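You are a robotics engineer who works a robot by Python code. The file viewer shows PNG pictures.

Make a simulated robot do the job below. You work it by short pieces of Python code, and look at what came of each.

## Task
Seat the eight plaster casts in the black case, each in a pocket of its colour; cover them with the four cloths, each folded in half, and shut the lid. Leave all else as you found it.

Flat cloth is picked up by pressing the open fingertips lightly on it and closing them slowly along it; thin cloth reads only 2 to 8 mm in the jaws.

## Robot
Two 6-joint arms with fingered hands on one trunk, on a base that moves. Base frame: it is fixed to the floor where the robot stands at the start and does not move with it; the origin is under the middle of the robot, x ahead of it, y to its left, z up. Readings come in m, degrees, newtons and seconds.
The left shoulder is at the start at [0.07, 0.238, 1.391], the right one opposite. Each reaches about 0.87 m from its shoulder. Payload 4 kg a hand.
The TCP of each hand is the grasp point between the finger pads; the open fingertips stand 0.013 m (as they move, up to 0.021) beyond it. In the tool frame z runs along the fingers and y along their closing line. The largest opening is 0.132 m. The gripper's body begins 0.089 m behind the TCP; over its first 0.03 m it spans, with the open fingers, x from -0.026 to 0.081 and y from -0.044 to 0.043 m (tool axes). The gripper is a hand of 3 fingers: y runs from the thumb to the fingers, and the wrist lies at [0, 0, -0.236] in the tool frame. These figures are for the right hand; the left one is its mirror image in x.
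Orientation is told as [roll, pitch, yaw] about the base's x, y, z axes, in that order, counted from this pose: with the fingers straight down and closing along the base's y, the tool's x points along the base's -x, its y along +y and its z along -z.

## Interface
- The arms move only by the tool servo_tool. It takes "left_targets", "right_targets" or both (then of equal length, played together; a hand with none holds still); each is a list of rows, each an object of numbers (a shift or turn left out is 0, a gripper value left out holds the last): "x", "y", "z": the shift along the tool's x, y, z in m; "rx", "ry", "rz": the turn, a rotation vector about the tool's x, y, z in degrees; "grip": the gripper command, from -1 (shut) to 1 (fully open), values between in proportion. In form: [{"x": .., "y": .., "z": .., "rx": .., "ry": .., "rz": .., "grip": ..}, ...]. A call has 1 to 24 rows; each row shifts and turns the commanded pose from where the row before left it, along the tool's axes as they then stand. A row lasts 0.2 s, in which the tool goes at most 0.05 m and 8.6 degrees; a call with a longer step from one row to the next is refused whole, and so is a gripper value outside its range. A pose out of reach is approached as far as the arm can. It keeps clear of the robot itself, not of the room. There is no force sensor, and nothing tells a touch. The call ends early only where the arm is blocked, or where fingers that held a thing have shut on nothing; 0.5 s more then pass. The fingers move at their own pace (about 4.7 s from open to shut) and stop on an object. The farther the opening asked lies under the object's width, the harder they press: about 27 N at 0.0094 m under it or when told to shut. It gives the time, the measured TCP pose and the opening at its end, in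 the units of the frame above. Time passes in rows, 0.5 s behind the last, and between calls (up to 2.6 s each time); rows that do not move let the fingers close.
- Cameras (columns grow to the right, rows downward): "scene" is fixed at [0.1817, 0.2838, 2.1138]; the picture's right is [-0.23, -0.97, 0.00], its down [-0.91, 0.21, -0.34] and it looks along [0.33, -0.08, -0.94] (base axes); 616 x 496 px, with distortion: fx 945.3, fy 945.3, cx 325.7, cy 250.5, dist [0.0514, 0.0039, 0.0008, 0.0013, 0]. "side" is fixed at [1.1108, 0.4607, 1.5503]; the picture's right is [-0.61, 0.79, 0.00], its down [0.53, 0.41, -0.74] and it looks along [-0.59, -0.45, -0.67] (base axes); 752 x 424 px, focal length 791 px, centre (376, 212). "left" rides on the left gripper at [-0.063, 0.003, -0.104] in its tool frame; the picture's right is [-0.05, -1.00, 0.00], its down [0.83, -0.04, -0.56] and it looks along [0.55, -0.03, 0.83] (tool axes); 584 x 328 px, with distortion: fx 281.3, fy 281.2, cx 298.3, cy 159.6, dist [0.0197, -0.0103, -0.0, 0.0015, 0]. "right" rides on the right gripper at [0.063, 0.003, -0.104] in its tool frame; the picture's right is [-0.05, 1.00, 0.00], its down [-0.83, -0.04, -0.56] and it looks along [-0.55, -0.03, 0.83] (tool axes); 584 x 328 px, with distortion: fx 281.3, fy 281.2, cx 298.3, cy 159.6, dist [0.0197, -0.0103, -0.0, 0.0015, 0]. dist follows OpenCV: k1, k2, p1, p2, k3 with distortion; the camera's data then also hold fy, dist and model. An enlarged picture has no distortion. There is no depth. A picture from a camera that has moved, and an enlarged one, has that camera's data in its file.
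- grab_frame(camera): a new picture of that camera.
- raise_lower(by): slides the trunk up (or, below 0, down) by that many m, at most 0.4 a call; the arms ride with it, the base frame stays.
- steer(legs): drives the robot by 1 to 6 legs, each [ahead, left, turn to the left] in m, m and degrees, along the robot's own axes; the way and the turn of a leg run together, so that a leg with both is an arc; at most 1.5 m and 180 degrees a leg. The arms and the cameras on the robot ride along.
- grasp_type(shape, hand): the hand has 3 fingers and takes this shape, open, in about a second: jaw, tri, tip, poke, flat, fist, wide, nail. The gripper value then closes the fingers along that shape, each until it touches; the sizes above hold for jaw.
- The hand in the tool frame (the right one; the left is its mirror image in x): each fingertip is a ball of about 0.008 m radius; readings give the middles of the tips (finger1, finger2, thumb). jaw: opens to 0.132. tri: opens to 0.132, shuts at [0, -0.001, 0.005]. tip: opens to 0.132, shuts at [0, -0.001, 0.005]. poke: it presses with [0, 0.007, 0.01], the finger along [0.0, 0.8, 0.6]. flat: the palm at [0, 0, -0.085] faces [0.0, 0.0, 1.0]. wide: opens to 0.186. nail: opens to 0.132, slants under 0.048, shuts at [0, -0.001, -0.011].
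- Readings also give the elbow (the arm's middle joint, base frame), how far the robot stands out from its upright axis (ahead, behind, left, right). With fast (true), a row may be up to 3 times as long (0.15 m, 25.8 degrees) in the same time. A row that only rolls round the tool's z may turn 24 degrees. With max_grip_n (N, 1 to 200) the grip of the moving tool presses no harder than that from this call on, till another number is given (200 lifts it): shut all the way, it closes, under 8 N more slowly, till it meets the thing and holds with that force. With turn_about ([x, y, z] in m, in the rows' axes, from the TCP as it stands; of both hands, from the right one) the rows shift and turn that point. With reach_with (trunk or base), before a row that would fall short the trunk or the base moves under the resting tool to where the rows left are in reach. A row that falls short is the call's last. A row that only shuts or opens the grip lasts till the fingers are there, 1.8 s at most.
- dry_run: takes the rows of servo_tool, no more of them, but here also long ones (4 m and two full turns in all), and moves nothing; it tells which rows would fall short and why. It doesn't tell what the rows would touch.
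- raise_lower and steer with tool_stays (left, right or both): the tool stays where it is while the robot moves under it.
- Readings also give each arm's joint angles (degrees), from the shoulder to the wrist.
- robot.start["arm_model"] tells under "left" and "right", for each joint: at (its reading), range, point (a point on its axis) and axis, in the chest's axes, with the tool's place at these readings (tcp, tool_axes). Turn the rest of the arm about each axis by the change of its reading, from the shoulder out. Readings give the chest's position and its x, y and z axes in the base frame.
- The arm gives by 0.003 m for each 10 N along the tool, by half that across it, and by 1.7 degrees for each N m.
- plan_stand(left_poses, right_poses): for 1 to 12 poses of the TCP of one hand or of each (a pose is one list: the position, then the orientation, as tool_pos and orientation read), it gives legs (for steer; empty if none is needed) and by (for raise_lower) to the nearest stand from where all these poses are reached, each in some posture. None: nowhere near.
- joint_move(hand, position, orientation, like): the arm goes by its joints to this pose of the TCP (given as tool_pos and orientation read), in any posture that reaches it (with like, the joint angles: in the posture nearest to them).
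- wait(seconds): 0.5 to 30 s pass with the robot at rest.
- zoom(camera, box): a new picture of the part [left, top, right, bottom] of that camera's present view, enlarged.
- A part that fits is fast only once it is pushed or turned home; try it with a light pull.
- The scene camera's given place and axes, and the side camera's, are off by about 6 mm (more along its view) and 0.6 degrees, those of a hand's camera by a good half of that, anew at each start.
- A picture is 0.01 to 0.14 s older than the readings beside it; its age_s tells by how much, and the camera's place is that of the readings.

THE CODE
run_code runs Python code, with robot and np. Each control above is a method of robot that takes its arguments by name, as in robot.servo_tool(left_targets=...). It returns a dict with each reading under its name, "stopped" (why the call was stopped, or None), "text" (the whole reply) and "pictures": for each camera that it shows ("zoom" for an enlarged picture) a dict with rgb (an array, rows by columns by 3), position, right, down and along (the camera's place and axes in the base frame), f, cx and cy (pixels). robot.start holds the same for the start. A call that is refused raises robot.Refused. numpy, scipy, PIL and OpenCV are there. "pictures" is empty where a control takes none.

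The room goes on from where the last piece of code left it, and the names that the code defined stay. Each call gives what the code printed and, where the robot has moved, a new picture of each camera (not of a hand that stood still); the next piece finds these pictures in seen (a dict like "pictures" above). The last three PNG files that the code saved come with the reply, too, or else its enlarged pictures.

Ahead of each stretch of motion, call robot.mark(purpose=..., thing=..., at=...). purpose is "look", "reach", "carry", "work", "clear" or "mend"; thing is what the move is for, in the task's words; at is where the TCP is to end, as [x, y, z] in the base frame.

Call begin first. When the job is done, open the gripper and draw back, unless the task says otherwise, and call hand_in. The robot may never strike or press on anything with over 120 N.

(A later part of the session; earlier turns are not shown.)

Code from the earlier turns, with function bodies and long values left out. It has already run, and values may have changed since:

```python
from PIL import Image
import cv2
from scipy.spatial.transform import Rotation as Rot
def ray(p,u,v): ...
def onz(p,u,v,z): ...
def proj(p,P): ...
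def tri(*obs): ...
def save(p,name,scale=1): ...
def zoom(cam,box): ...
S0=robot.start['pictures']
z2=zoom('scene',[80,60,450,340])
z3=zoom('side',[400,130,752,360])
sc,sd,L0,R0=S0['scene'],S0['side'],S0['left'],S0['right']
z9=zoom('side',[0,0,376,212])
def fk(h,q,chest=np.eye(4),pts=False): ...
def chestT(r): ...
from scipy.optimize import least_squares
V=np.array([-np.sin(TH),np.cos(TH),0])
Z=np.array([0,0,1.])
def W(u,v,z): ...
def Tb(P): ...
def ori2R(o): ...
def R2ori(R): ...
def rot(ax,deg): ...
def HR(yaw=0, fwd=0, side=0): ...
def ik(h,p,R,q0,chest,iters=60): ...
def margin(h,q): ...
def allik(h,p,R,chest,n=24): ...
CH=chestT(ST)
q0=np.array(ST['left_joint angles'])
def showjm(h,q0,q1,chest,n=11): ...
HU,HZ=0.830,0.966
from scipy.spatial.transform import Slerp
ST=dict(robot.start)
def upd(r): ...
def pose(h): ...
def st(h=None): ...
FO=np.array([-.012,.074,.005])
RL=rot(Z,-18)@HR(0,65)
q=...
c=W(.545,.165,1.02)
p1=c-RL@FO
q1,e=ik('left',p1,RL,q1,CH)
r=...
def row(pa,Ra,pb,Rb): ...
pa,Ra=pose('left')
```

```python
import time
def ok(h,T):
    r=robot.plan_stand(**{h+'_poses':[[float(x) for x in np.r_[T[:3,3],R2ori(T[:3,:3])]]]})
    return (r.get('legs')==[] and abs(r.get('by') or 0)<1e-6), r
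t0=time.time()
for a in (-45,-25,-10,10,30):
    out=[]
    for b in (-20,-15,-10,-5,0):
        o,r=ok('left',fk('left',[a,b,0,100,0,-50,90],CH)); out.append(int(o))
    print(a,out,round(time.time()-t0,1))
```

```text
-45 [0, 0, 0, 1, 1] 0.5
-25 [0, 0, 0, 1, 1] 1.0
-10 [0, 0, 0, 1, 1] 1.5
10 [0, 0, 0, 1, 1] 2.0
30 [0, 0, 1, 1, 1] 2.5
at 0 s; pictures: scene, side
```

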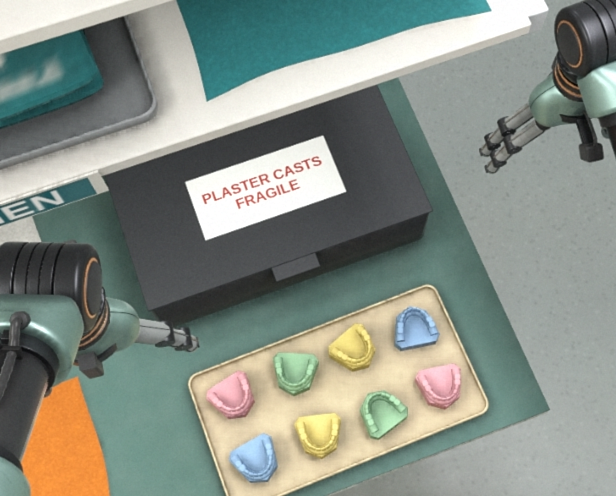

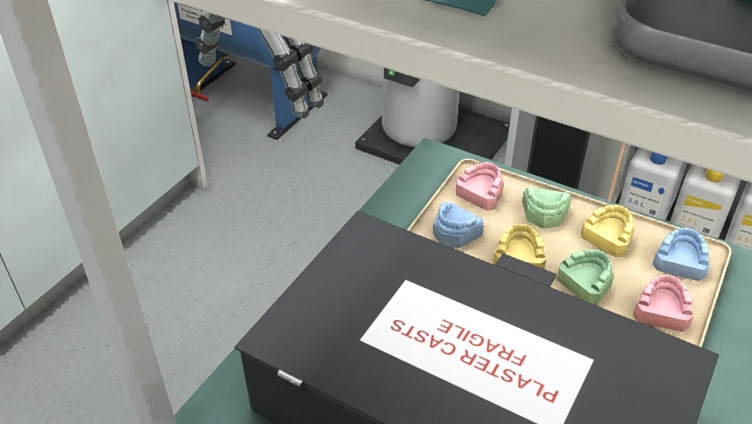

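```python
RL=rot(Z,-34)@HR(0,65)
c=W(.545,.165,1.02); p1=c-RL@FO
q1,e=ik('left',p1,RL,q1,CH);print(q1,e)
showjm('left',q0,q1,CH)
print(ok('left',fk('left',q1,CH))[0])
q=q1
for th,r in [(-3,.229),(5,.229),(15,.215),(30,.205),(50,.205),(70,.205),(90,.205),(100,.205)]:
    t=np.radians(th);c=W(HU-r*np.cos(t)-.011*np.sin(t),.165,HZ+r*np.sin(t)-.011*np.cos(t))
    q,e=ik('left',c-RL@FO,RL,q,CH);T,P,A=fk('left',q,CH,True);print(th,q.round(0),round(e,4),Tb(P[5]).round(3),ok('left',T)[0])
```

```text
[-23.4403   9.7693   0.     123.1436  39.9492 -40.1268  56.0296] 1.3515762170491184e-05
0.0 tcp [0.497 0.385 1.187] wrist [0.496 0.385 1.423] elbow [0.225 0.468 1.563]
0.1 tcp [0.49  0.384 1.14 ] wrist [0.48  0.407 1.375] elbow [0.211 0.504 1.51 ]
0.2 tcp [0.482 0.372 1.096] wrist [0.462 0.418 1.326] elbow [0.193 0.529 1.452]
0.3 tcp [0.475 0.349 1.056] wrist [0.441 0.418 1.279] elbow [0.171 0.541 1.391]
0.4 tcp [0.47  0.319 1.023] wrist [0.42  0.409 1.235] elbow [0.147 0.539 1.33 ]
0.5 tcp [0.468 0.282 0.998] wrist [0.399 0.391 1.196] elbow [0.121 0.525 1.271]
0.6 tcp [0.468 0.243 0.983] wrist [0.378 0.366 1.164] elbow [0.095 0.498 1.217]
0.7 tcp [0.471 0.203 0.978] wrist [0.359 0.335 1.139] elbow [0.07  0.459 1.17 ]
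0.8 tcp [0.477 0.166 0.982] wrist [0.343 0.301 1.122] elbow [0.046 0.411 1.132]
0.9 tcp [0.486 0.134 0.993] wrist [0.329 0.265 1.113] elbow [0.025 0.355 1.105]
1.0 tcp [0.496 0.109 1.011] wrist [0.318 0.229 1.111] elbow [0.009 0.293 1.089]
True
-3 [-13.   7.   0. 101.  52. -34.  39.] 0.0 [0.375 0.229 1.034] True
5 [-13.   8.   0. 107.  46. -37.  47.] 0.0 [0.374 0.229 1.066] True
15 [-10.   9.   0. 110.  42. -42.  54.] 0.0 [0.393 0.229 1.102] True
30 [ -3.  11.   0. 113.  39. -49.  62.] 0.0 [0.42  0.229 1.15 ] True
50 [  7.  12.   0. 111.  37. -57.  67.] 0.0 [0.463 0.229 1.207] True
70 [ 20.  11.   0. 102.  37. -61.  67.] 0.0 [0.523 0.229 1.246] True
90 [ 33.  10.   0.  85.  39. -59.  61.] 0.0 [0.592 0.229 1.262] True
100 [ 39.   9.   0.  74.  40. -56.  57.] 0.0 [0.628 0.229 1.261] False
at 0 s; pictures: scene, side
```

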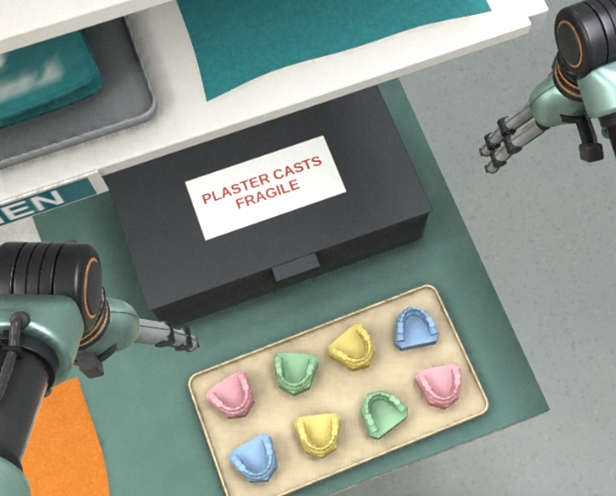

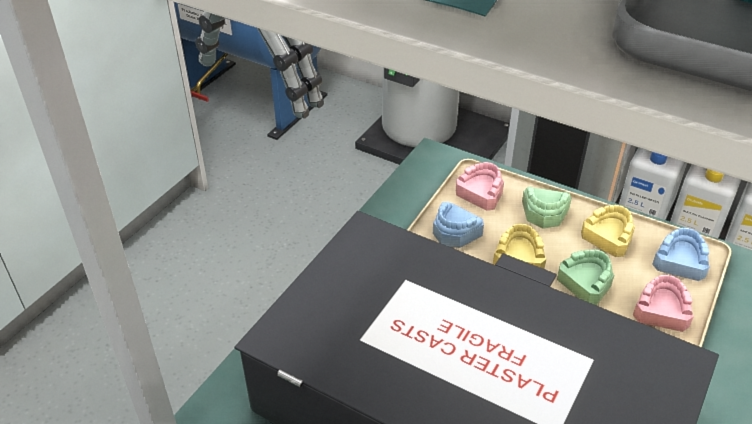

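```python
print(ok('left',T)[1]['text'])
RL=rot(Z,-29)@HR(0,65)
c=W(.55,.165,1.005); p1=c-RL@FO
q1,e=ik('left',p1,RL,q1,CH);print(q1,e)
robot.mark(purpose='reach',thing='the tab of the lid of the black case',at=list(map(float,W(.60,.165,.945)-RL@FO)))
r=upd(robot.joint_move(hand='left',position=[float(x) for x in p1],orientation=[float(x) for x in R2ori(RL)],like=[float(x) for x in q1]))
print(r['text']); st()
```

```text
legs: [[0.075, 0.0, 0.0]]
by: 0.0
[-22.8733   2.9386   0.     120.4113  33.4068 -38.0409  56.0761] 1.4076765385084356e-05
t: 5.5
left_tool_pos: [0.4898, 0.1674, 0.9952]
left_orientation: [-0.2, -64.9, -21.7]
left_gripper_width: 0.1317
left_shape: jaw
left_fingertips: [[-0.0118, 0.075, 0.0052], [0.0123, 0.0742, 0.005], [-0.0002, -0.0759, 0.0037]]
left_joint angles: [-23.0, 2.8, 0.0, 120.7, 33.4, -38.2, 55.9]
left_elbow: [-0.028, 0.253, 1.085]
right_tool_pos: [0.6156, -0.087, 1.0866]
right_orientation: [-0.1, 0.1, -0.1]
right_gripper_width: 0.1317
right_shape: jaw
right_fingertips: [[0.0123, 0.0739, 0.0053], [-0.0119, 0.074, 0.005], [0.0007, -0.0754, 0.004]]
right_joint angles: [49.2, -18.3, 0.0, 65.5, -13.3, -115.5, -81.6]
right_elbow: [0.32, -0.137, 1.215]
trunk travel left (down, up): [-0.837, 0.103]
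robot x, y, heading: [0.0029, 0.0003, 0.0]
stands out: [0.66, 0.24, 0.31, 0.31]
chest position: [0.0031, 0.0008, 1.3904]
chest axes: [[1.0, 0.0, -0.0022], [0.0, 1.0, -0.0005], [0.0022, 0.0005, 1.0]]
left T [0.5069 0.1047 0.9952] ori [-0.2, -64.9, -21.7] w 0.1317 q [-23.0, 2.8, 0.0, 120.7, 33.4, -38.2, 55.9]
right T [ 0.5998 -0.1635  1.0866] ori [-0.1, 0.1, -0.1] w 0.1317 q [49.2, -18.3, 0.0, 65.5, -13.3, -115.5, -81.6]
t 5.5 base [0.0029, 0.0003, 0.0] chest [0.0031, 0.0008, 1.3904]
at 6 s; pictures: scene, left, side
```

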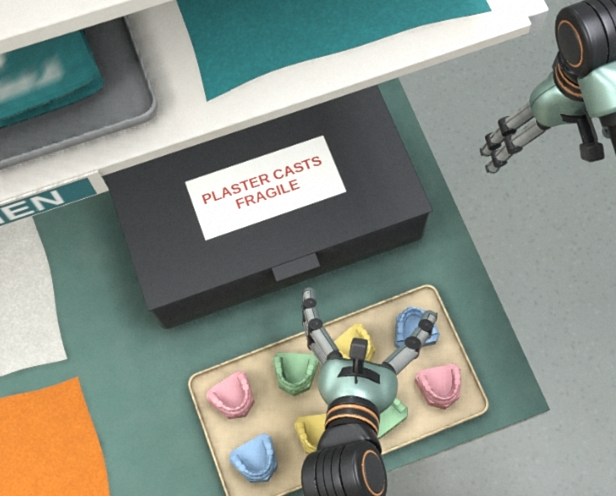

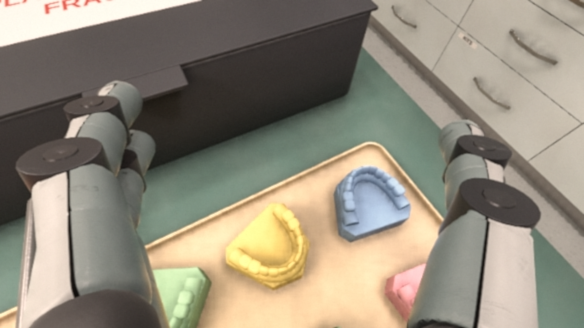

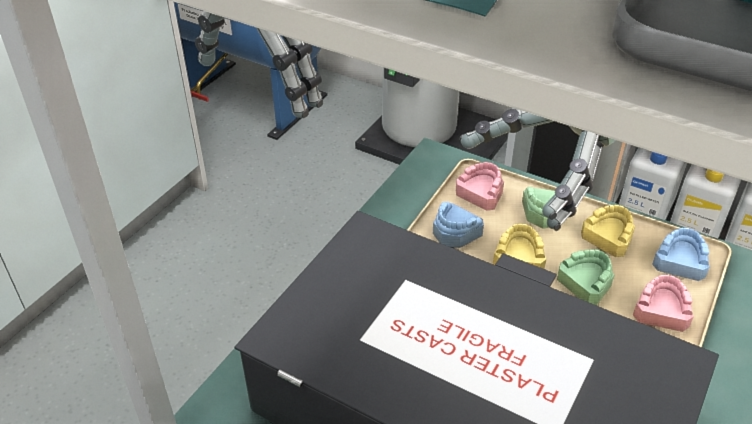

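```python
P1=dict(seen); ST1=dict(ST)
def tips(h,s=None):
    s=s or ST
    return np.array(s[h+'_tool_pos'])+np.array(s[h+'_fingertips'])@ori2R(s[h+'_orientation']).T
def overlay(p,pts,name,scale=1,rad=None,lines=None):
    im=np.ascontiguousarray(cv2.resize(np.asarray(p['rgb']).astype(np.uint8),None,fx=scale,fy=scale,interpolation=cv2.INTER_CUBIC))
    if pts is not None and len(pts):
        for P,uv in zip(np.atleast_2d(pts),proj(p,pts)):
            c=tuple(int(round(x)) for x in (uv+.5)*scale-.5)
            cv2.circle(im,c,2,(255,0,0),-1)
            if rad: cv2.circle(im,c,int(round(scale*p['f']*rad/((P-p['position'])@p['along']))),(255,0,0),1)
    for L in (lines or []):
        uv=((proj(p,L)+.5)*scale-.5).round().astype(np.int32);cv2.polylines(im,[uv],False,(255,0,0),1,cv2.LINE_AA)
    Image.fromarray(im).save(name)
zA=zoom('scene',[262,230,452,350]); zB=zoom('side',[450,100,630,290]); zC=zoom('scene',[460,100,560,180])
overlay(zA,tips('left'),'a.png',1.5,.008);overlay(zB,tips('left'),'b.png',1.5,.008);overlay(zC,tips('right'),'c.png',1,.008)
print(tips('left'),proj(zA,tips('left'))*1.5,proj(zB,tips('left'))*1.5,proj(zC,tips('right')))
```

```text
[[0.5268 0.2334 1.0036]
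 [0.5168 0.2365 0.9818]
 [0.4647 0.0957 0.9939]] [[194.6789 400.5551]
 [193.3269 464.754 ]
 [781.9    522.8338]] [[588.0972 385.4161]
 [602.1761 423.7725]
 [316.6485 147.6635]] [[170.4522 445.9149]
 [135.1529 335.2635]
 [887.538  234.0645]]
at 6 s; pictures: a.png, b.png, c.png
```

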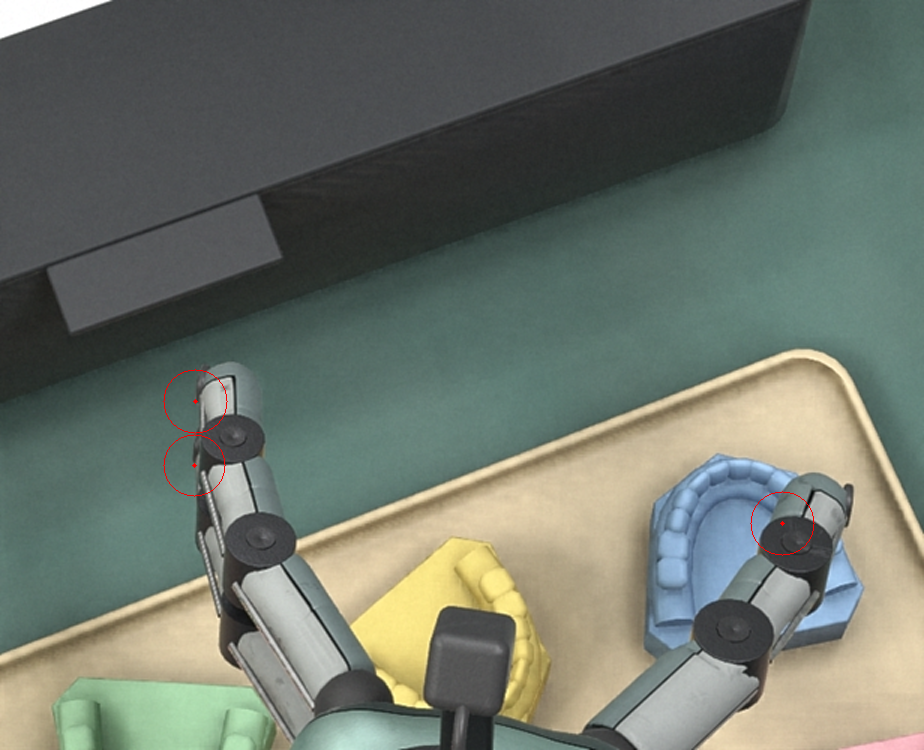

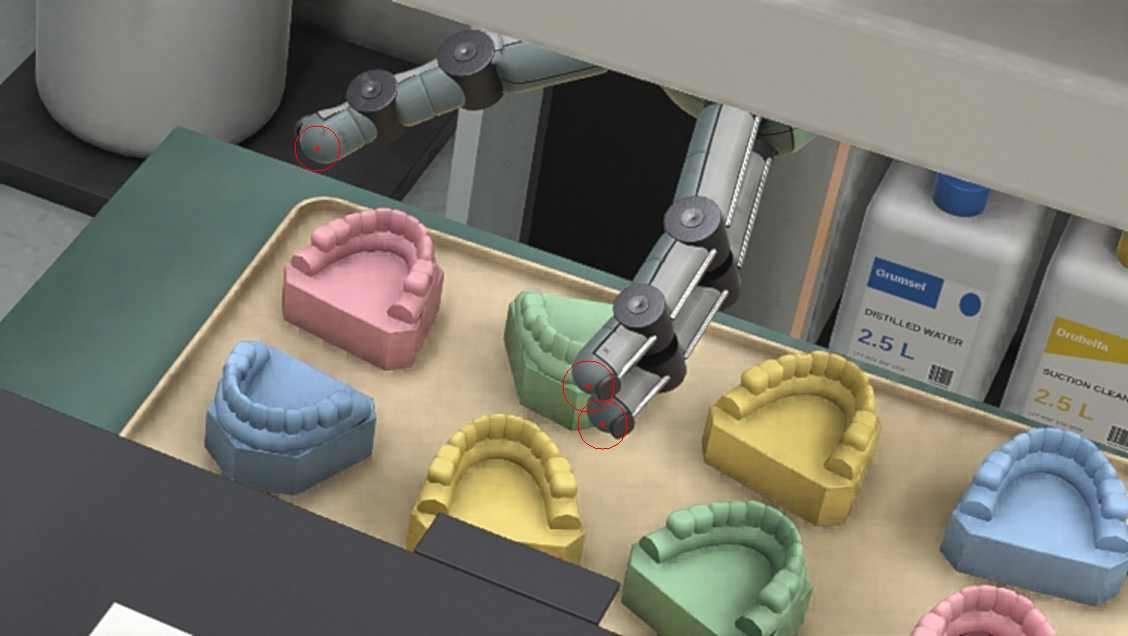

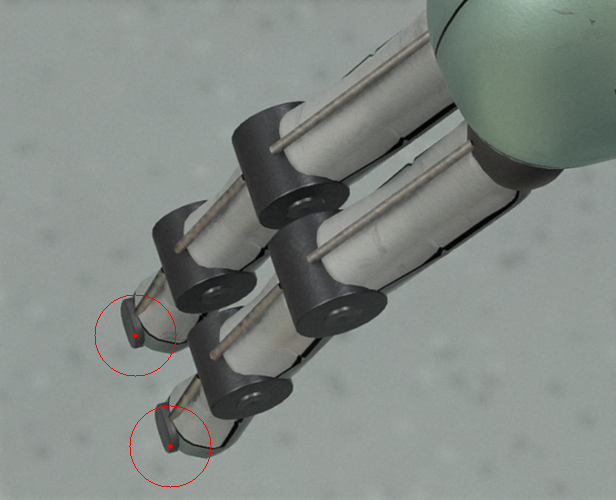

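```python
zD=zoom('left',[60,0,400,191]); zE=zoom('left',[200,100,540,291]); zF=zoom('scene',[320,270,500,415])
overlay(zD,tips('left'),'a.png',2,.008);overlay(zE,tips('left'),'b.png',2,.008);save(zF,'c.png',1.5)
```

```text
at 6 s; pictures: a.png, b.png, c.png
```

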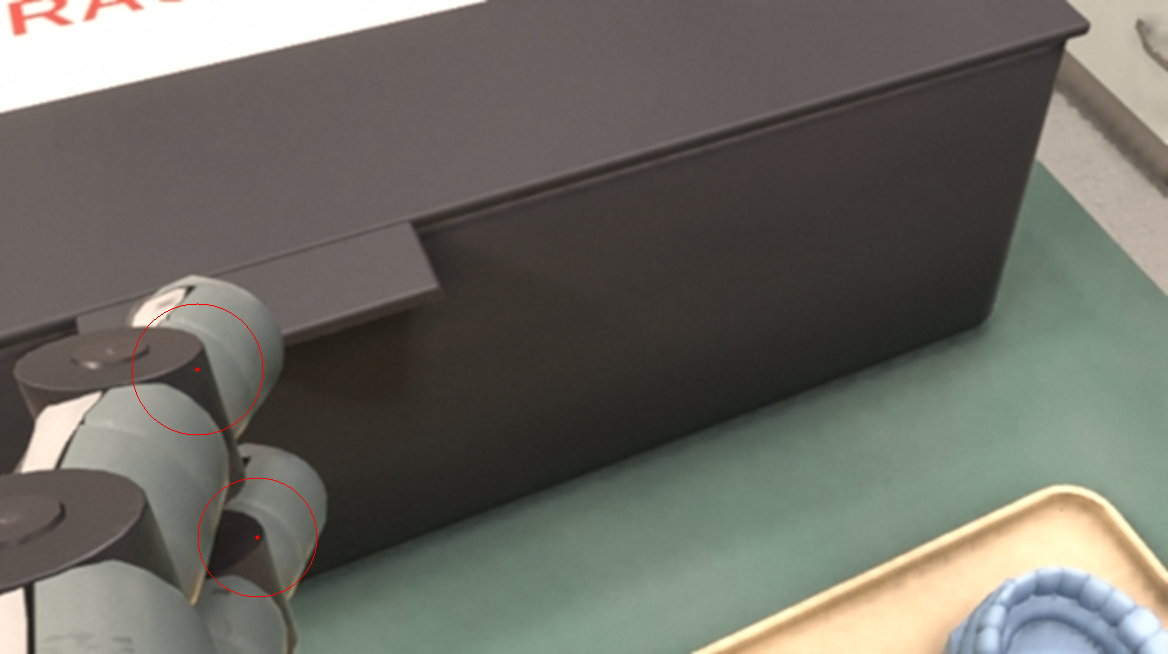

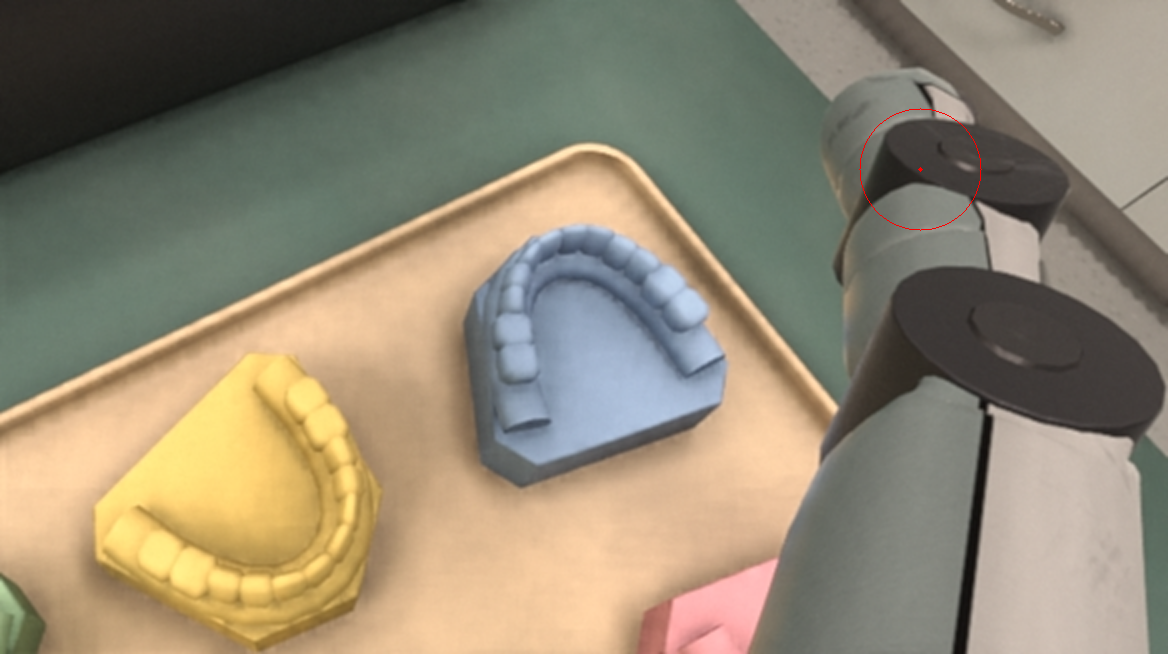

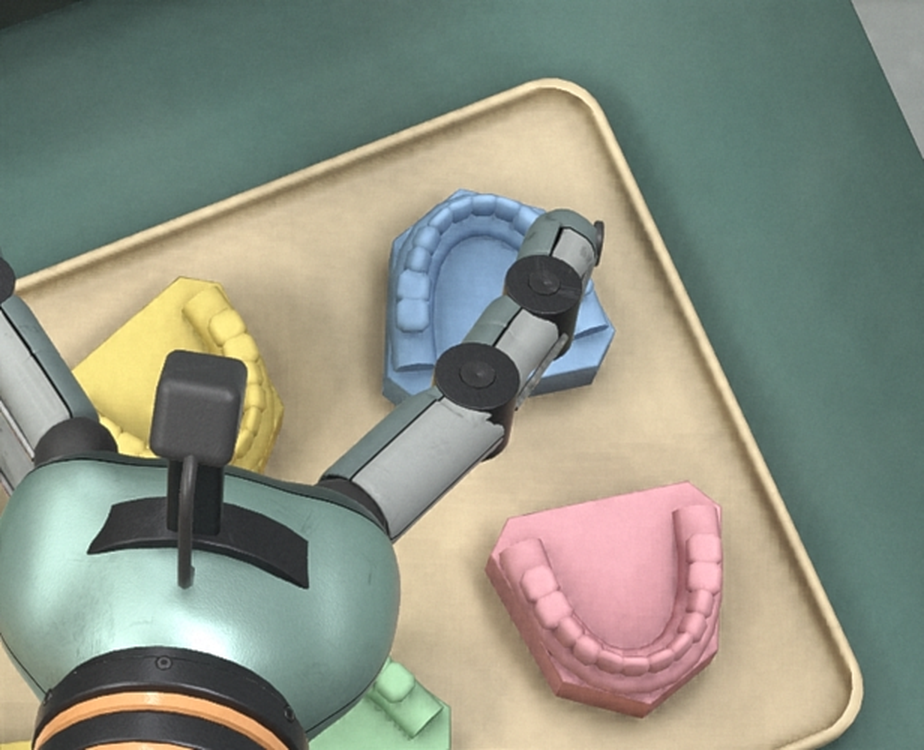

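```python
CORR={c:np.zeros(6) for c in('scene','side','left','right')}
def camR(p): 
    return Rot.from_matrix(np.stack([p['right'],p['down'],p['along']],1)).as_matrix()
def fix(p,cam,corr=None):
    if p.get('fixed'): p=p['raw']
    c=(corr or CORR)[cam];R=camR(p);q=dict(p);q['raw']=p;q['fixed']=True
    q['position']=np.array(p['position'])+R@c[:3];R=R@Rot.from_rotvec(c[3:]).as_matrix()
    q['right'],q['down'],q['along']=R.T.copy();return q
OBS=[];KNOWN={}
def ob(name,cam,p,u,v,s=1,sig=None):
    if p.get('fixed'): p=p['raw']
    u=(u+.5)/s-.5;v=(v+.5)/s-.5
    o,d=ray(p,u,v);R=camR(p);OBS.append((name,cam,o,R,R.T@d,sig or 0.0005))
def BA(verbose=True):
    names=sorted({o[0] for o in OBS}-set(KNOWN));cams=list(CORR)
    X0=[]
    for n in names:
        A=1e-6*np.eye(3);b=1e-6*np.array([.5,.2,.9])
        for o in OBS:
            if o[0]==n: d=o[3]@o[4];M=np.eye(3)-np.outer(d,d);A=A+M;b=b+M@o[2]
        X0.append(np.linalg.solve(A,b))
    def res(x,det=False):
        C={c:x[6*i:6*i+6] for i,c in enumerate(cams)};X=dict(KNOWN);X.update({n:x[24+3*i:27+3*i] for i,n in enumerate(names)})
        out=[];D=[]
        RC={c:Rot.from_rotvec(C[c][3:]).as_matrix() for c in cams}
        for n,c,o,R,d,sg in OBS:
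            l=RC[c].T@(R.T@(X[n]-o)-C[c][:3]);e=l-d*(l@d);out.append(e/sg);D.append((n,c,round(1000*np.linalg.norm(e),1)))
        for c in cams:
            k=1 if c in('scene','side') else .6
            out.append(C[c]/(k*np.array([.005,.005,.009,.009,.009,.009])))
        return (D,X,C) if det else np.concatenate(out)
    s=least_squares(res,np.r_[np.concatenate([CORR[c] for c in cams]),np.ravel(X0)],loss='soft_l1',f_scale=2)
    D,X,C=res(s.x,True);CORR.update({c:C[c].copy() for c in cams})
    if verbose:
        print([d for d in D if d[2]>1.0])
        for c in cams: print(c,(C[c][:3]*1000).round(1),np.degrees(C[c][3:]).round(2))
    return X
tl=tips('left');tr=tips('right');tr0=tips('right',robot.start)
for i in range(3): KNOWN['l1_%d'%i]=tl[i];KNOWN['r1_%d'%i]=tr[i];KNOWN['r0_%d'%i]=tr0[i]
ob('l1_0','scene',zA,232,393,1.5,.001);ob('l1_2','scene',zA,815,504,1.5,.001)
ob('l1_0','side',zB,595,381,1.5,.001);ob('l1_1','side',zB,609,419,1.5,.001);ob('l1_2','side',zB,322,141,1.5,.001)
ob('r1_0','scene',zC,207,418,1,.001);ob('r1_1','scene',zC,170,313,1,.001)
print(proj(z9,tr0))
ob('r0_1','side',z9,601,219,1,.001);ob('r0_0','side',z9,631,200,1,.001);ob('r0_2','side',z9,415,116,1,.0015)
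ob('l1_0','left',zD,208,343,2,.001);ob('l1_1','left',zD,264,505,2,.001);ob('l1_2','left',zE,892,135,2,.001)
# shared
ob('tabR','scene',zA,282,258,1.5);ob('tabR','side',zB,437,514,1.5);ob('tabR','left',zD,441,287,2)
ob('tabR0','scene',zA,259,195,1.5);ob('tabR0','side',zB,414,552,1.5);ob('tabR0','left',zD,411,223,2)
ob('tabL','scene',zA,71,332,1.5);ob('tabL','side',zB,619,579,1.5)
ob('tabL0','scene',zA,48,268,1.5);ob('tabL0','side',zB,600,621,1.5);ob('tabL0','left',zD,78,317,2)
ob('lidFR','scene',z2,587,268);ob('lidFR','side',sd,359,211,1,.001);ob('lidFR','left',zD,1089,24,2)
ob('lidFL','scene',z2,112,433);ob('lidFL','side',sd,718,355,1,.001)
ob('tabl','scene',sc,549,410,1,.001);ob('tabl','side',zB,177,127,1.5,.001)
ob('lab1','scene',z2,443,236);ob('lab1','side',zB,114,603,1.5)
ob('lab2','scene',z2,405,142);ob('lab2','side',z3,30,387)
ob('lab3','scene',z2,208,317);ob('lab3','side',sd,593,360,1,.001)
ob('y1','scene',zF,181,277,1.5);ob('y1','left',zE,246,353,2)
ob('y2','scene',zF,216,282,1.5);ob('y2','left',zE,290,354,2)
ob('b1','scene',zF,614,331,1.5);ob('b1','left',zE,725,359,2);ob('b1','side',zB,236,341,1.5,.01)
ob('b2','scene',zF,392,241,1.5);ob('b2','left',zE,473,295,2)
ob('p1','scene',zF,509,518,1.5);ob('p1','left',zE,672,600,2);ob('p1','side',zB,381,337,1.5,.001)
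ob('trayFL','scene',S0['scene'],190,376,1,.01)
OBS=[o for o in OBS if o[0]!='trayFL']
X=BA()
for n in X:
    if n not in KNOWN: print(n,Tb(X[n]).round(4))
```

```text
[[626.4799 205.6848]
 [595.5958 226.4271]
 [411.4149 120.3139]]
[('l1_0', 'scene', np.float64(1.8)), ('l1_2', 'scene', np.float64(1.1)), ('r0_1', 'side', np.float64(1.2)), ('lidFR', 'side', np.float64(1.2)), ('b1', 'side', np.float64(3.7)), ('p1', 'side', np.float64(1.4))]
scene [-0.7  1.7  1.9] [-0.07 -0.34  0.36]
side [-6.4  0.9 -0.1] [-0.11  0.29 -0.11]
left [ 1.4  4.1 -4.4] [-0.18 -0.08  0.01]
right [ 0. -0.  0.] [0. 0. 0.]
b1 [0.4729 0.0115 0.8852]
b2 [0.5154 0.0562 0.8841]
lab1 [0.6773 0.0672 0.9652]
lab2 [0.7654 0.0668 0.9652]
lab3 [0.6777 0.2627 0.9653]
lidFL [0.614  0.3599 0.9654]
lidFR [ 0.6117 -0.0282  0.9654]
p1 [0.4364 0.0556 0.8836]
tabL [0.5922 0.1948 0.9666]
tabL0 [0.6109 0.1949 0.9657]
tabR [0.5926 0.1355 0.9645]
tabR0 [0.6113 0.1356 0.9647]
tabl [ 0.3318 -0.0873  0.8619]
y1 [0.5249 0.1123 0.8881]
y2 [0.5207 0.1036 0.8867]
at 6 s; pictures: none, as the robot has not moved
```

```python
def wp(p,R=None,v=.24,b=.04,g=None,w=42.): return dict(p=np.array(p,float),R=R,v=v,b=b,g=g,w=w)
def g_of(width): return float(np.clip(2*width/.132-1,-1,1))
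def dense(p0,R0,wps):
    Ps=[np.array(p0,float)];Rs=[R0]
    for w in wps: Ps.append(w['p']);Rs.append(Rs[-1] if w['R'] is None else w['R'])
    n=len(wps);dR=[Rot.from_matrix(Rs[i].T@Rs[i+1]).as_rotvec() for i in range(n)]
    L=[max(np.linalg.norm(Ps[i+1]-Ps[i]),1e-6,0.1*np.linalg.norm(dR[i])) for i in range(n)]
    # progress of each segment overlaps its neighbours inside the blend radius
    b=[0]+[min(wps[i]['b'],.5*L[i],.5*L[i+1]) for i in range(n-1)]+[0]
    S=np.r_[0,np.cumsum(L)];ss=np.linspace(0,S[-1],max(60,int(S[-1]/.001)))
    def ramp(x,r): return np.maximum(x,0) if r<1e-9 else np.where(x<-r,0,np.where(x>r,x,(x+r)**2/(4*r)))
    F=np.stack([(ramp(ss-S[i],b[i])-ramp(ss-S[i+1],b[i+1]))/L[i] for i in range(n)],1)
    P=Ps[0]+F@np.diff(Ps,axis=0);R=Rot.from_matrix(np.repeat(R0[None],len(ss),0))
    for i in range(n): R=R*Rot.from_rotvec(F[:,[i]]*dR[i])
    seg=np.clip(np.searchsorted(S,ss,side='left')-1,0,n-1)
    return P,R,seg
def timing(P,R,seg,wps,acc=.55):
    dl=np.linalg.norm(np.diff(P,axis=0),axis=1);da=np.degrees((R[:-1].inv()*R[1:]).magnitude())
    ds=np.maximum(np.maximum(dl,da*.24/42),1e-7)
    vm=np.array([min(wps[s]['v']*d/max(l,1e-9),wps[s]['w']*d/max(a,1e-9),.245) for s,l,a,d in zip(seg[1:],dl,da,ds)])
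    v=np.r_[.03,np.minimum(vm[:-1],vm[1:]),.015]
    for i in range(1,len(v)): v[i]=min(v[i],np.sqrt(v[i-1]**2+2*acc*ds[i-1]))
    for i in range(len(v)-2,-1,-1): v[i]=min(v[i],np.sqrt(v[i+1]**2+2*acc*ds[i]))
    return np.r_[0,np.cumsum(2*ds/(v[1:]+v[:-1]))]
def plan(h,wps,n=None,start=None):
    p0,R0=start or pose(h);P,R,seg=dense(p0,R0,wps);t=timing(P,R,seg,wps)
    N=n or max(1,int(np.ceil(t[-1]/.2)));ts=np.linspace(0,t[-1],N+1)[1:]
    Pn=np.stack([np.interp(ts,t,P[:,k]) for k in range(3)],1);Rn=Slerp(t,R)(np.minimum(ts,t[-1])).as_matrix()
    sg=seg[np.clip(np.searchsorted(t,ts-1e-9),0,len(t)-1)]
    rows=[];pa,Ra=p0,R0;last=-1
    for p,Rr,s in zip(Pn,Rn,sg):
        r=row(pa,Ra,p,Rr)
        for k in range(last+1,s+1):
            if wps[k]['g'] is not None: r['grip']=float(wps[k]['g'])
        last=s;rows.append(r);pa,Ra=p,Rr
    return rows,Pn,Rn
def check(h,Pn,Rn,chest=None,q=None,verbose=False):
    chest=chestT(ST) if chest is None else chest;q=np.array(ST[h+'_joint angles'] if q is None else q,float)
    Q=[];E=[];Wz=[]
    for p,R in zip(Pn,Rn):
        q,e=ik(h,p,R,q,chest,25);T,Pj,A=fk(h,q,chest,True);Q.append(q);E.append(e)
        pts=Tb(np.array([Pj[5],Pj[4],Pj[3],(Pj[5]+Pj[4])/2]))
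        Wz.append(min(np.hypot(max(0,.60-x[0]),max(0,1.355-x[2])) for x in pts))
        if verbose: print(Tb(p).round(3),q.round(0),round(e,4),round(Wz[-1],3))
    Q=np.array(Q);st_=np.abs(np.diff(np.vstack([ST[h+'_joint angles'],Q]),axis=0))[1:]
    print(h,len(Pn),'rows; ik err %.4f margin %.0f q2min %.0f q4min %.0f |q6|min %.0f step %.0f shelf %.3f'%(max(E),min(margin(h,x) for x in Q),Q[:,1].min(),Q[:,3].min(),np.abs(Q[:,5]).min(),st_.max() if len(st_) else 0,min(Wz)),'end',Q[-1].round(0))
    return Q
LAST={}
def go(left=None,right=None,dry=False,verbose=False,force=False,**kw):
    H={h:w for h,w in(('left',left),('right',right)) if w}
    n=max(len(plan(h,w)[0]) for h,w in H.items());rows={}
    for h,w in H.items():
        rows[h],Pn,Rn=plan(h,w,n);check(h,Pn,Rn,verbose=verbose)
    k=int(np.ceil(n/24));cuts=np.linspace(0,n,k+1).round().astype(int)
    if dry or not force:
        if n<=24: rr={h+'_targets':rows[h] for h in H}
        else:
            rr={}
            for h,w in H.items(): rr[h+'_targets']=plan(h,w,24)[0]
        tx=robot.dry_run(**rr)['text']
        if dry: print(tx);return
        if 'fall short' in tx: print(tx);raise RuntimeError('dry run')
    for a,b in zip(cuts[:-1],cuts[1:]):
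        r=upd(robot.servo_tool(**{h+'_targets':rows[h][a:b] for h in H},**kw))
        if r['stopped']: print(r['text']);break
    LAST.clear();LAST.update({c:fix(p,c) for c,p in r['pictures'].items()})
    for h,w in H.items():
        p,R=pose(h);print(h,'at',Tb(p).round(4),'err mm',(Tb(p-w[-1]['p'])*1000).round(1),'w',ST[h+'_gripper_width'],'t',ST['t'])
    return r
def mark(purpose,thing,at): robot.mark(purpose=purpose,thing=thing,at=[round(float(x),4) for x in at])
HU,HZ=.831,.963
def lidc(th,r,off=.0085,v=.165):
    t=np.radians(th);return W(HU-r*np.cos(t)-off*np.sin(t),v,HZ+r*np.sin(t)-off*np.cos(t))
o=RL@FO
w_in=[wp(W(.565,.165,.944)-o,RL,b=.02),wp(W(.602,.165,.944)-o,v=.08)]
w_up=[wp(lidc(7,.229)-o,v=.08,b=.01),wp(lidc(16,.218)-o,v=.12,b=.02)]+[wp(lidc(a,.208)-o,v=.14,b=.03) for a in(28,40,52,64,76)]
go(left=w_in+w_up+[wp(lidc(88,.208)-o),wp(lidc(98,.208)-o)],dry=True)
```

```text
left 19 rows; ik err 0.0000 margin 26 q2min 3 q4min 76 |q6|min 31 step 10 shelf 0.094 end [ 38.   7.   0.  76.  32. -54.  63.]
every row is in reach
left fingertips at the last pose, as now bent (base frame): [[0.822, 0.271, 1.172], [0.813, 0.275, 1.15], [0.762, 0.135, 1.161]]
at 6 s; pictures: scene, side
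```

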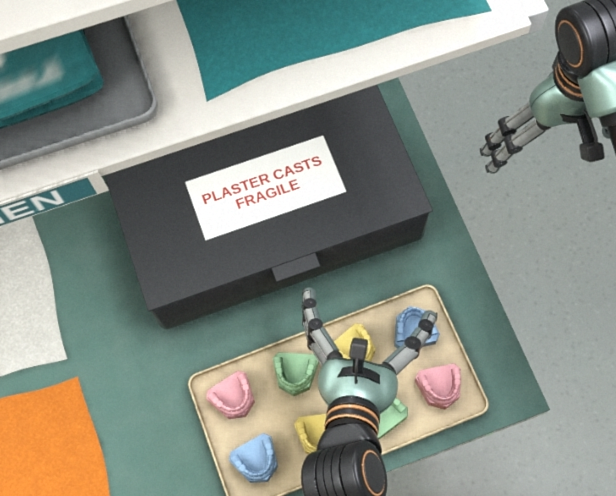

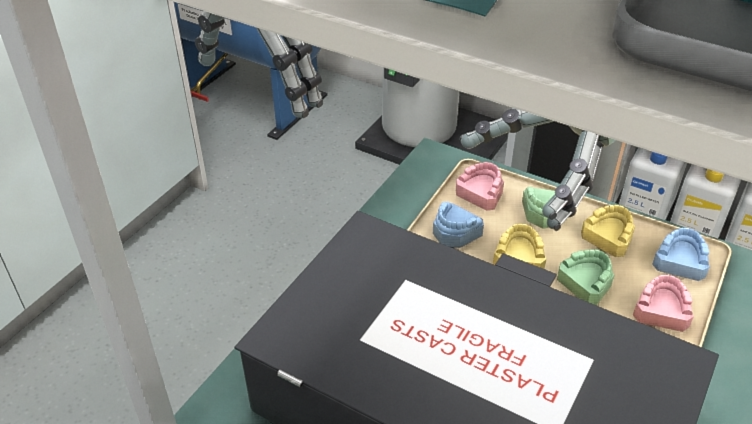

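```python
go(left=w_in)
mark('work','the lid of the black case',lidc(98,.208)-o)
go(left=w_up[:4])
```

```text
left 5 rows; ik err 0.0000 margin 26 q2min 3 q4min 102 |q6|min 31 step 7 shelf 0.390 end [-13.   3.   0. 102.  42. -31.  46.]
left at [0.5582 0.1059 0.9355] err mm [0.4 0.9 0.3] w 0.1317 t 7.0
left 8 rows; ik err 0.0000 margin 27 q2min 4 q4min 104 |q6|min 33 step 4 shelf 0.239 end [  1.   7.   0. 114.  29. -54.  69.]
left at [0.6207 0.1043 1.0815] err mm [-1.3 -0.6  0.1] w 0.1317 t 9.3
at 9 s; pictures: scene, left, side
```

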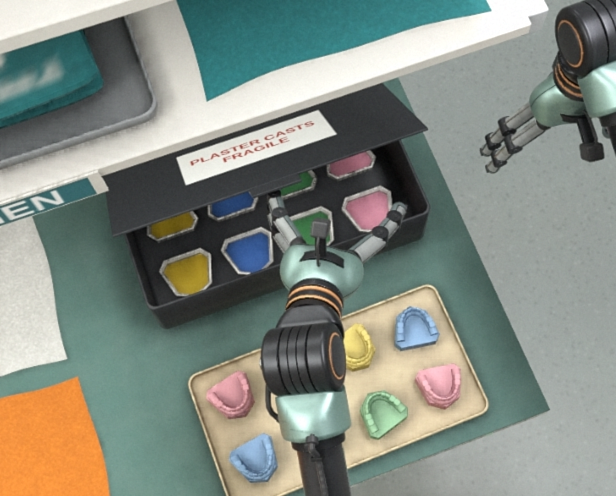

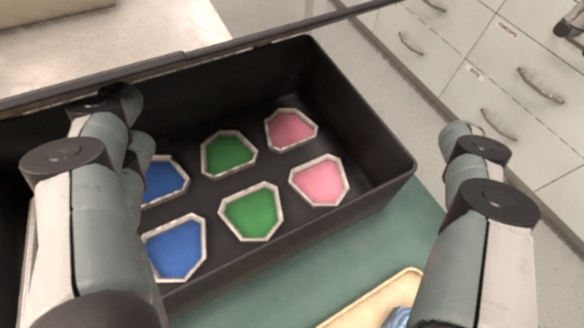

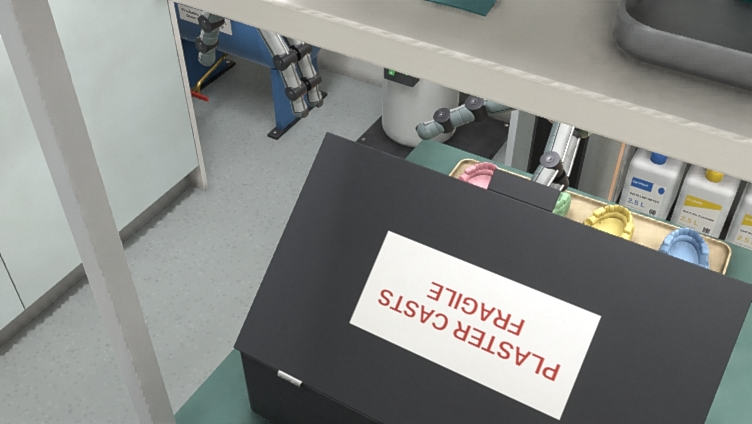

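```python
P2={c:fix(p,c) for c,p in seen.items()}; ST2=dict(ST)
def zoomf(cam,box): return fix(zoom(cam,box),cam)
zG=zoomf('left',[130,90,430,290]); zH=zoomf('left',[200,130,370,250]); zI=zoomf('scene',[130,130,430,330])
a,e=tri((P2['scene'],427,128),(P2['side'],327,132));a=Tb(a);print(a,e,np.degrees(np.arctan2(a[2]-HZ,HU-a[0])),np.hypot(a[2]-HZ,HU-a[0]))
save(zG,'a.png',2);save(zH,'b.png',2);save(zI,'c.png',2)
```

```text
[ 0.6641 -0.0287  1.1047] [0.0006, 0.0006] 40.32465002235702 0.21891495330139293
at 9 s; pictures: a.png, b.png, c.png
```

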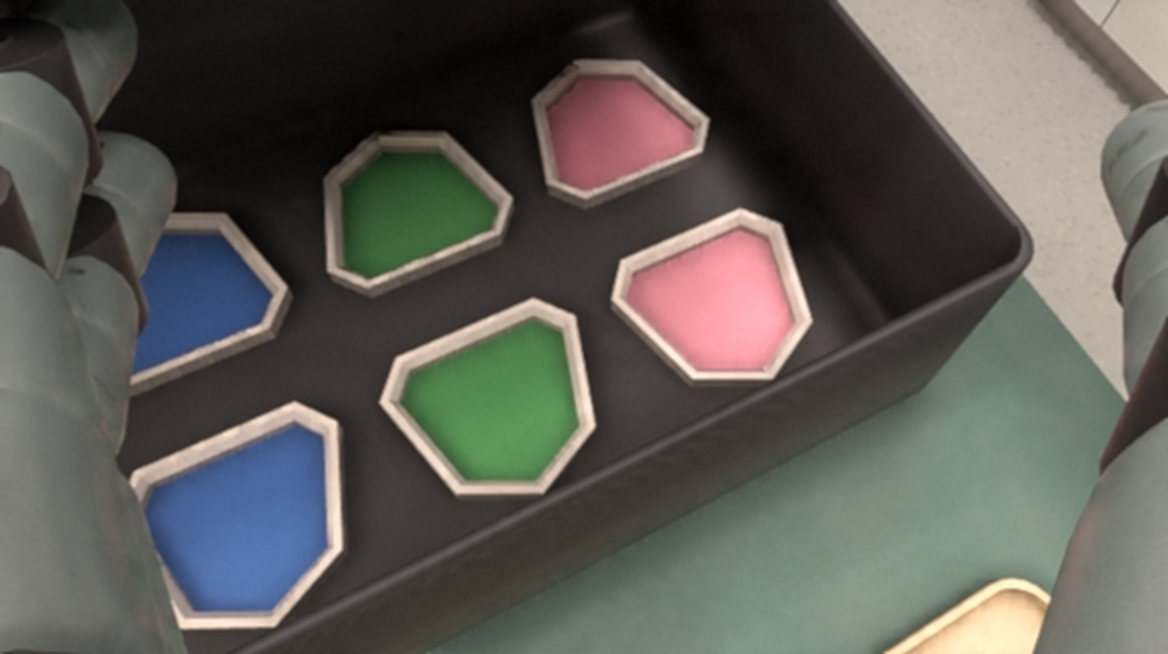

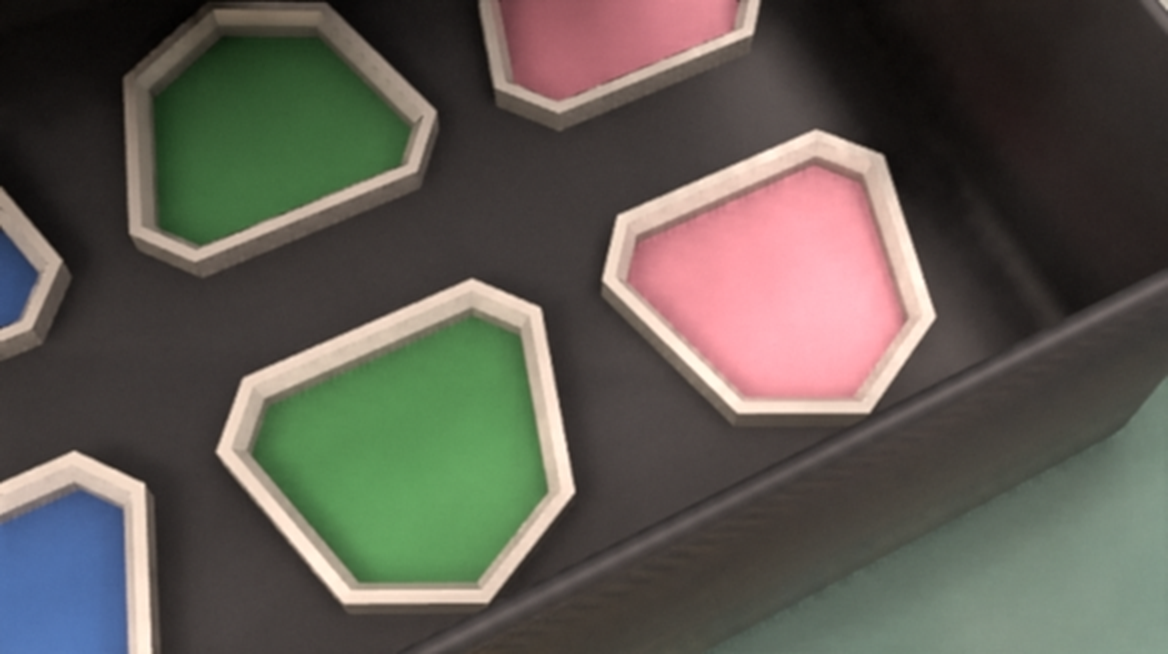

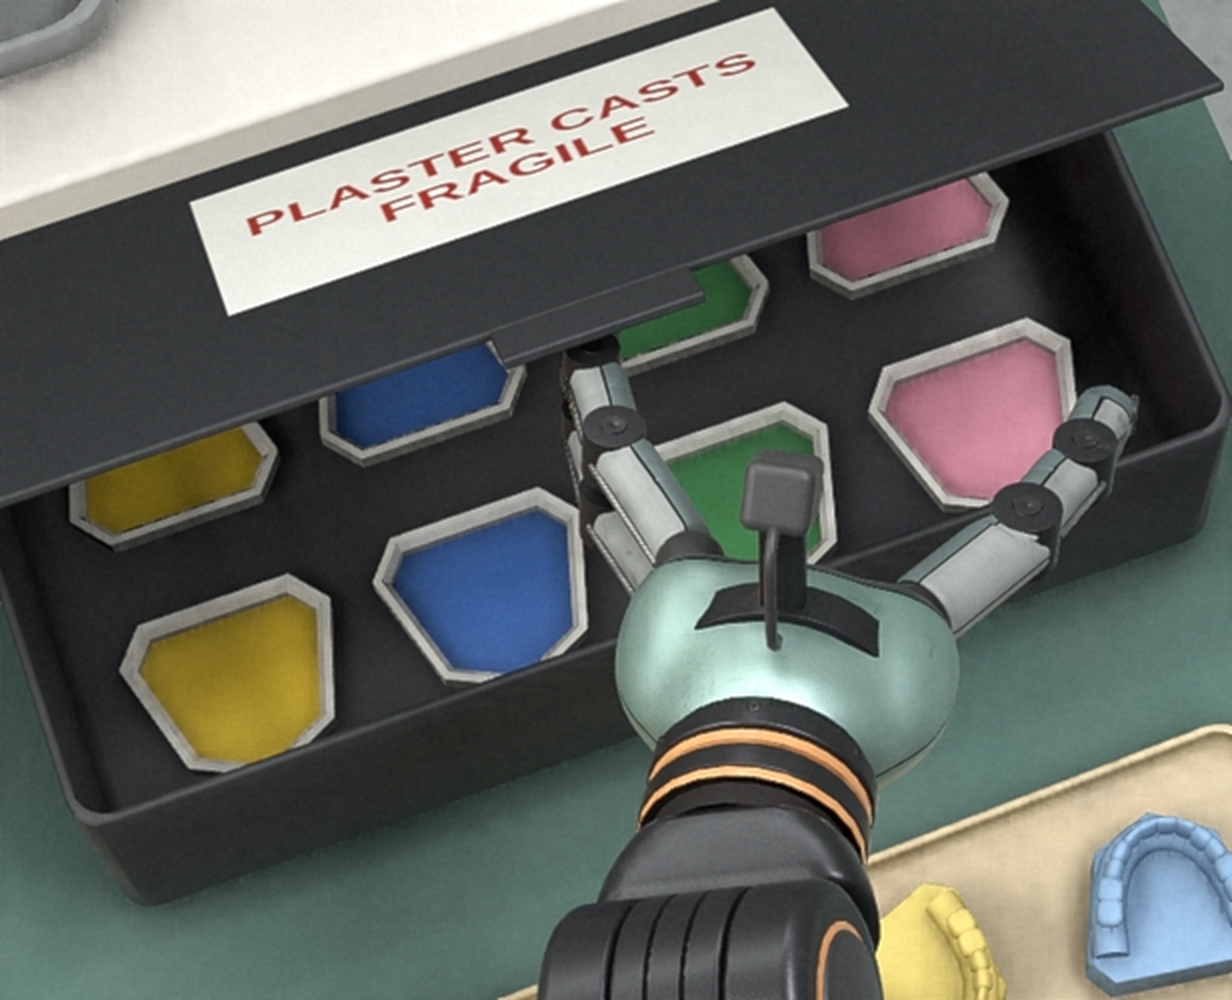

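```python
go(left=[wp(lidc(a,.208)-o,v=.14,b=.03) for a in(52,64,76)]+[wp(lidc(87,.208)-o,v=.1),wp(lidc(97,.208)-o,v=.05)])
```

```text
left 12 rows; ik err 0.0000 margin 30 q2min 7 q4min 77 |q6|min 55 step 5 shelf 0.093 end [ 37.   7.   0.  77.  32. -55.  64.]
left at [0.8025 0.1053 1.1627] err mm [-1.1  0.4  1. ] w 0.1317 t 12.9
at 13 s; pictures: scene, left, side
```

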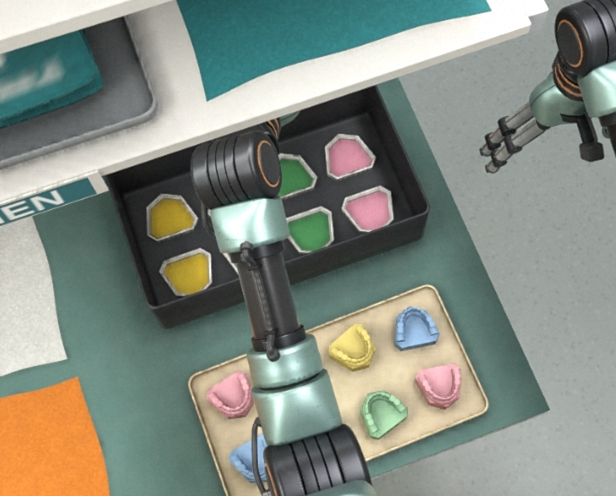

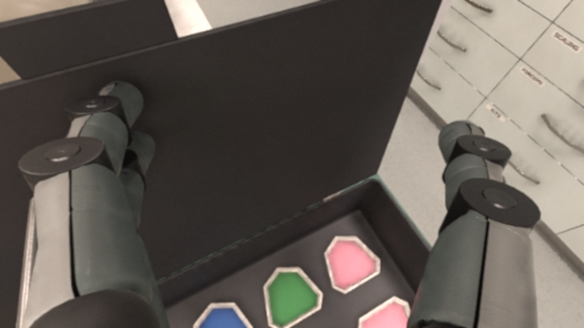

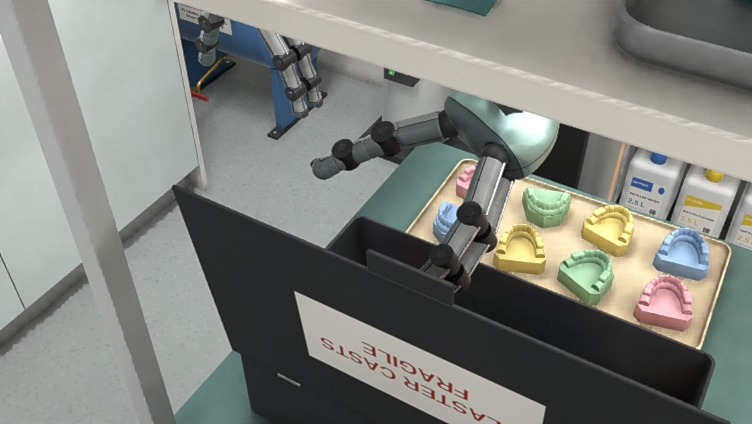

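```python
P3={c:fix(p,c) for c,p in seen.items()}; ST3=dict(ST)
def onv(p,u_,v_,vv):
    o_,d=ray(p,u_,v_);return o_+d*(vv-o_@V)/(d@V)
def lidang(p,u_,v_,vv=-.0285):
    a=Tb(onv(p,u_,v_,vv));return a,np.degrees(np.arctan2(a[2]-HZ,HU-a[0])),np.hypot(a[2]-HZ,HU-a[0])
print(lidang(P3['side'],174,186))
a,e=tri((P3['side'],367,251),(P3['left'],165,0));print(Tb(a),e)
a,e=tri((P3['side'],367,270),(P3['left'],178,38));print(Tb(a),e)
print(Tb(tips('left')))
zJ=zoomf('scene',[280,110,420,260]); zK=zoomf('scene',[120,170,260,310]); zL=zoomf('left',[250,215,450,328])
save(zJ,'a.png',2);save(zK,'b.png',2);save(zL,'c.png',2)
```

```text
(array([ 0.8618, -0.0285,  1.1827]), np.float64(97.9872948209808), np.float64(0.22181512039591736))
[0.8625 0.1334 1.1991] [0.0007, 0.0007]
[0.8626 0.1335 1.182 ] [0.0009, 0.0009]
[[0.8466 0.1654 1.1715]
 [0.838  0.1705 1.1493]
 [0.7686 0.0373 1.1614]]
at 13 s; pictures: a.png, b.png, c.png
```

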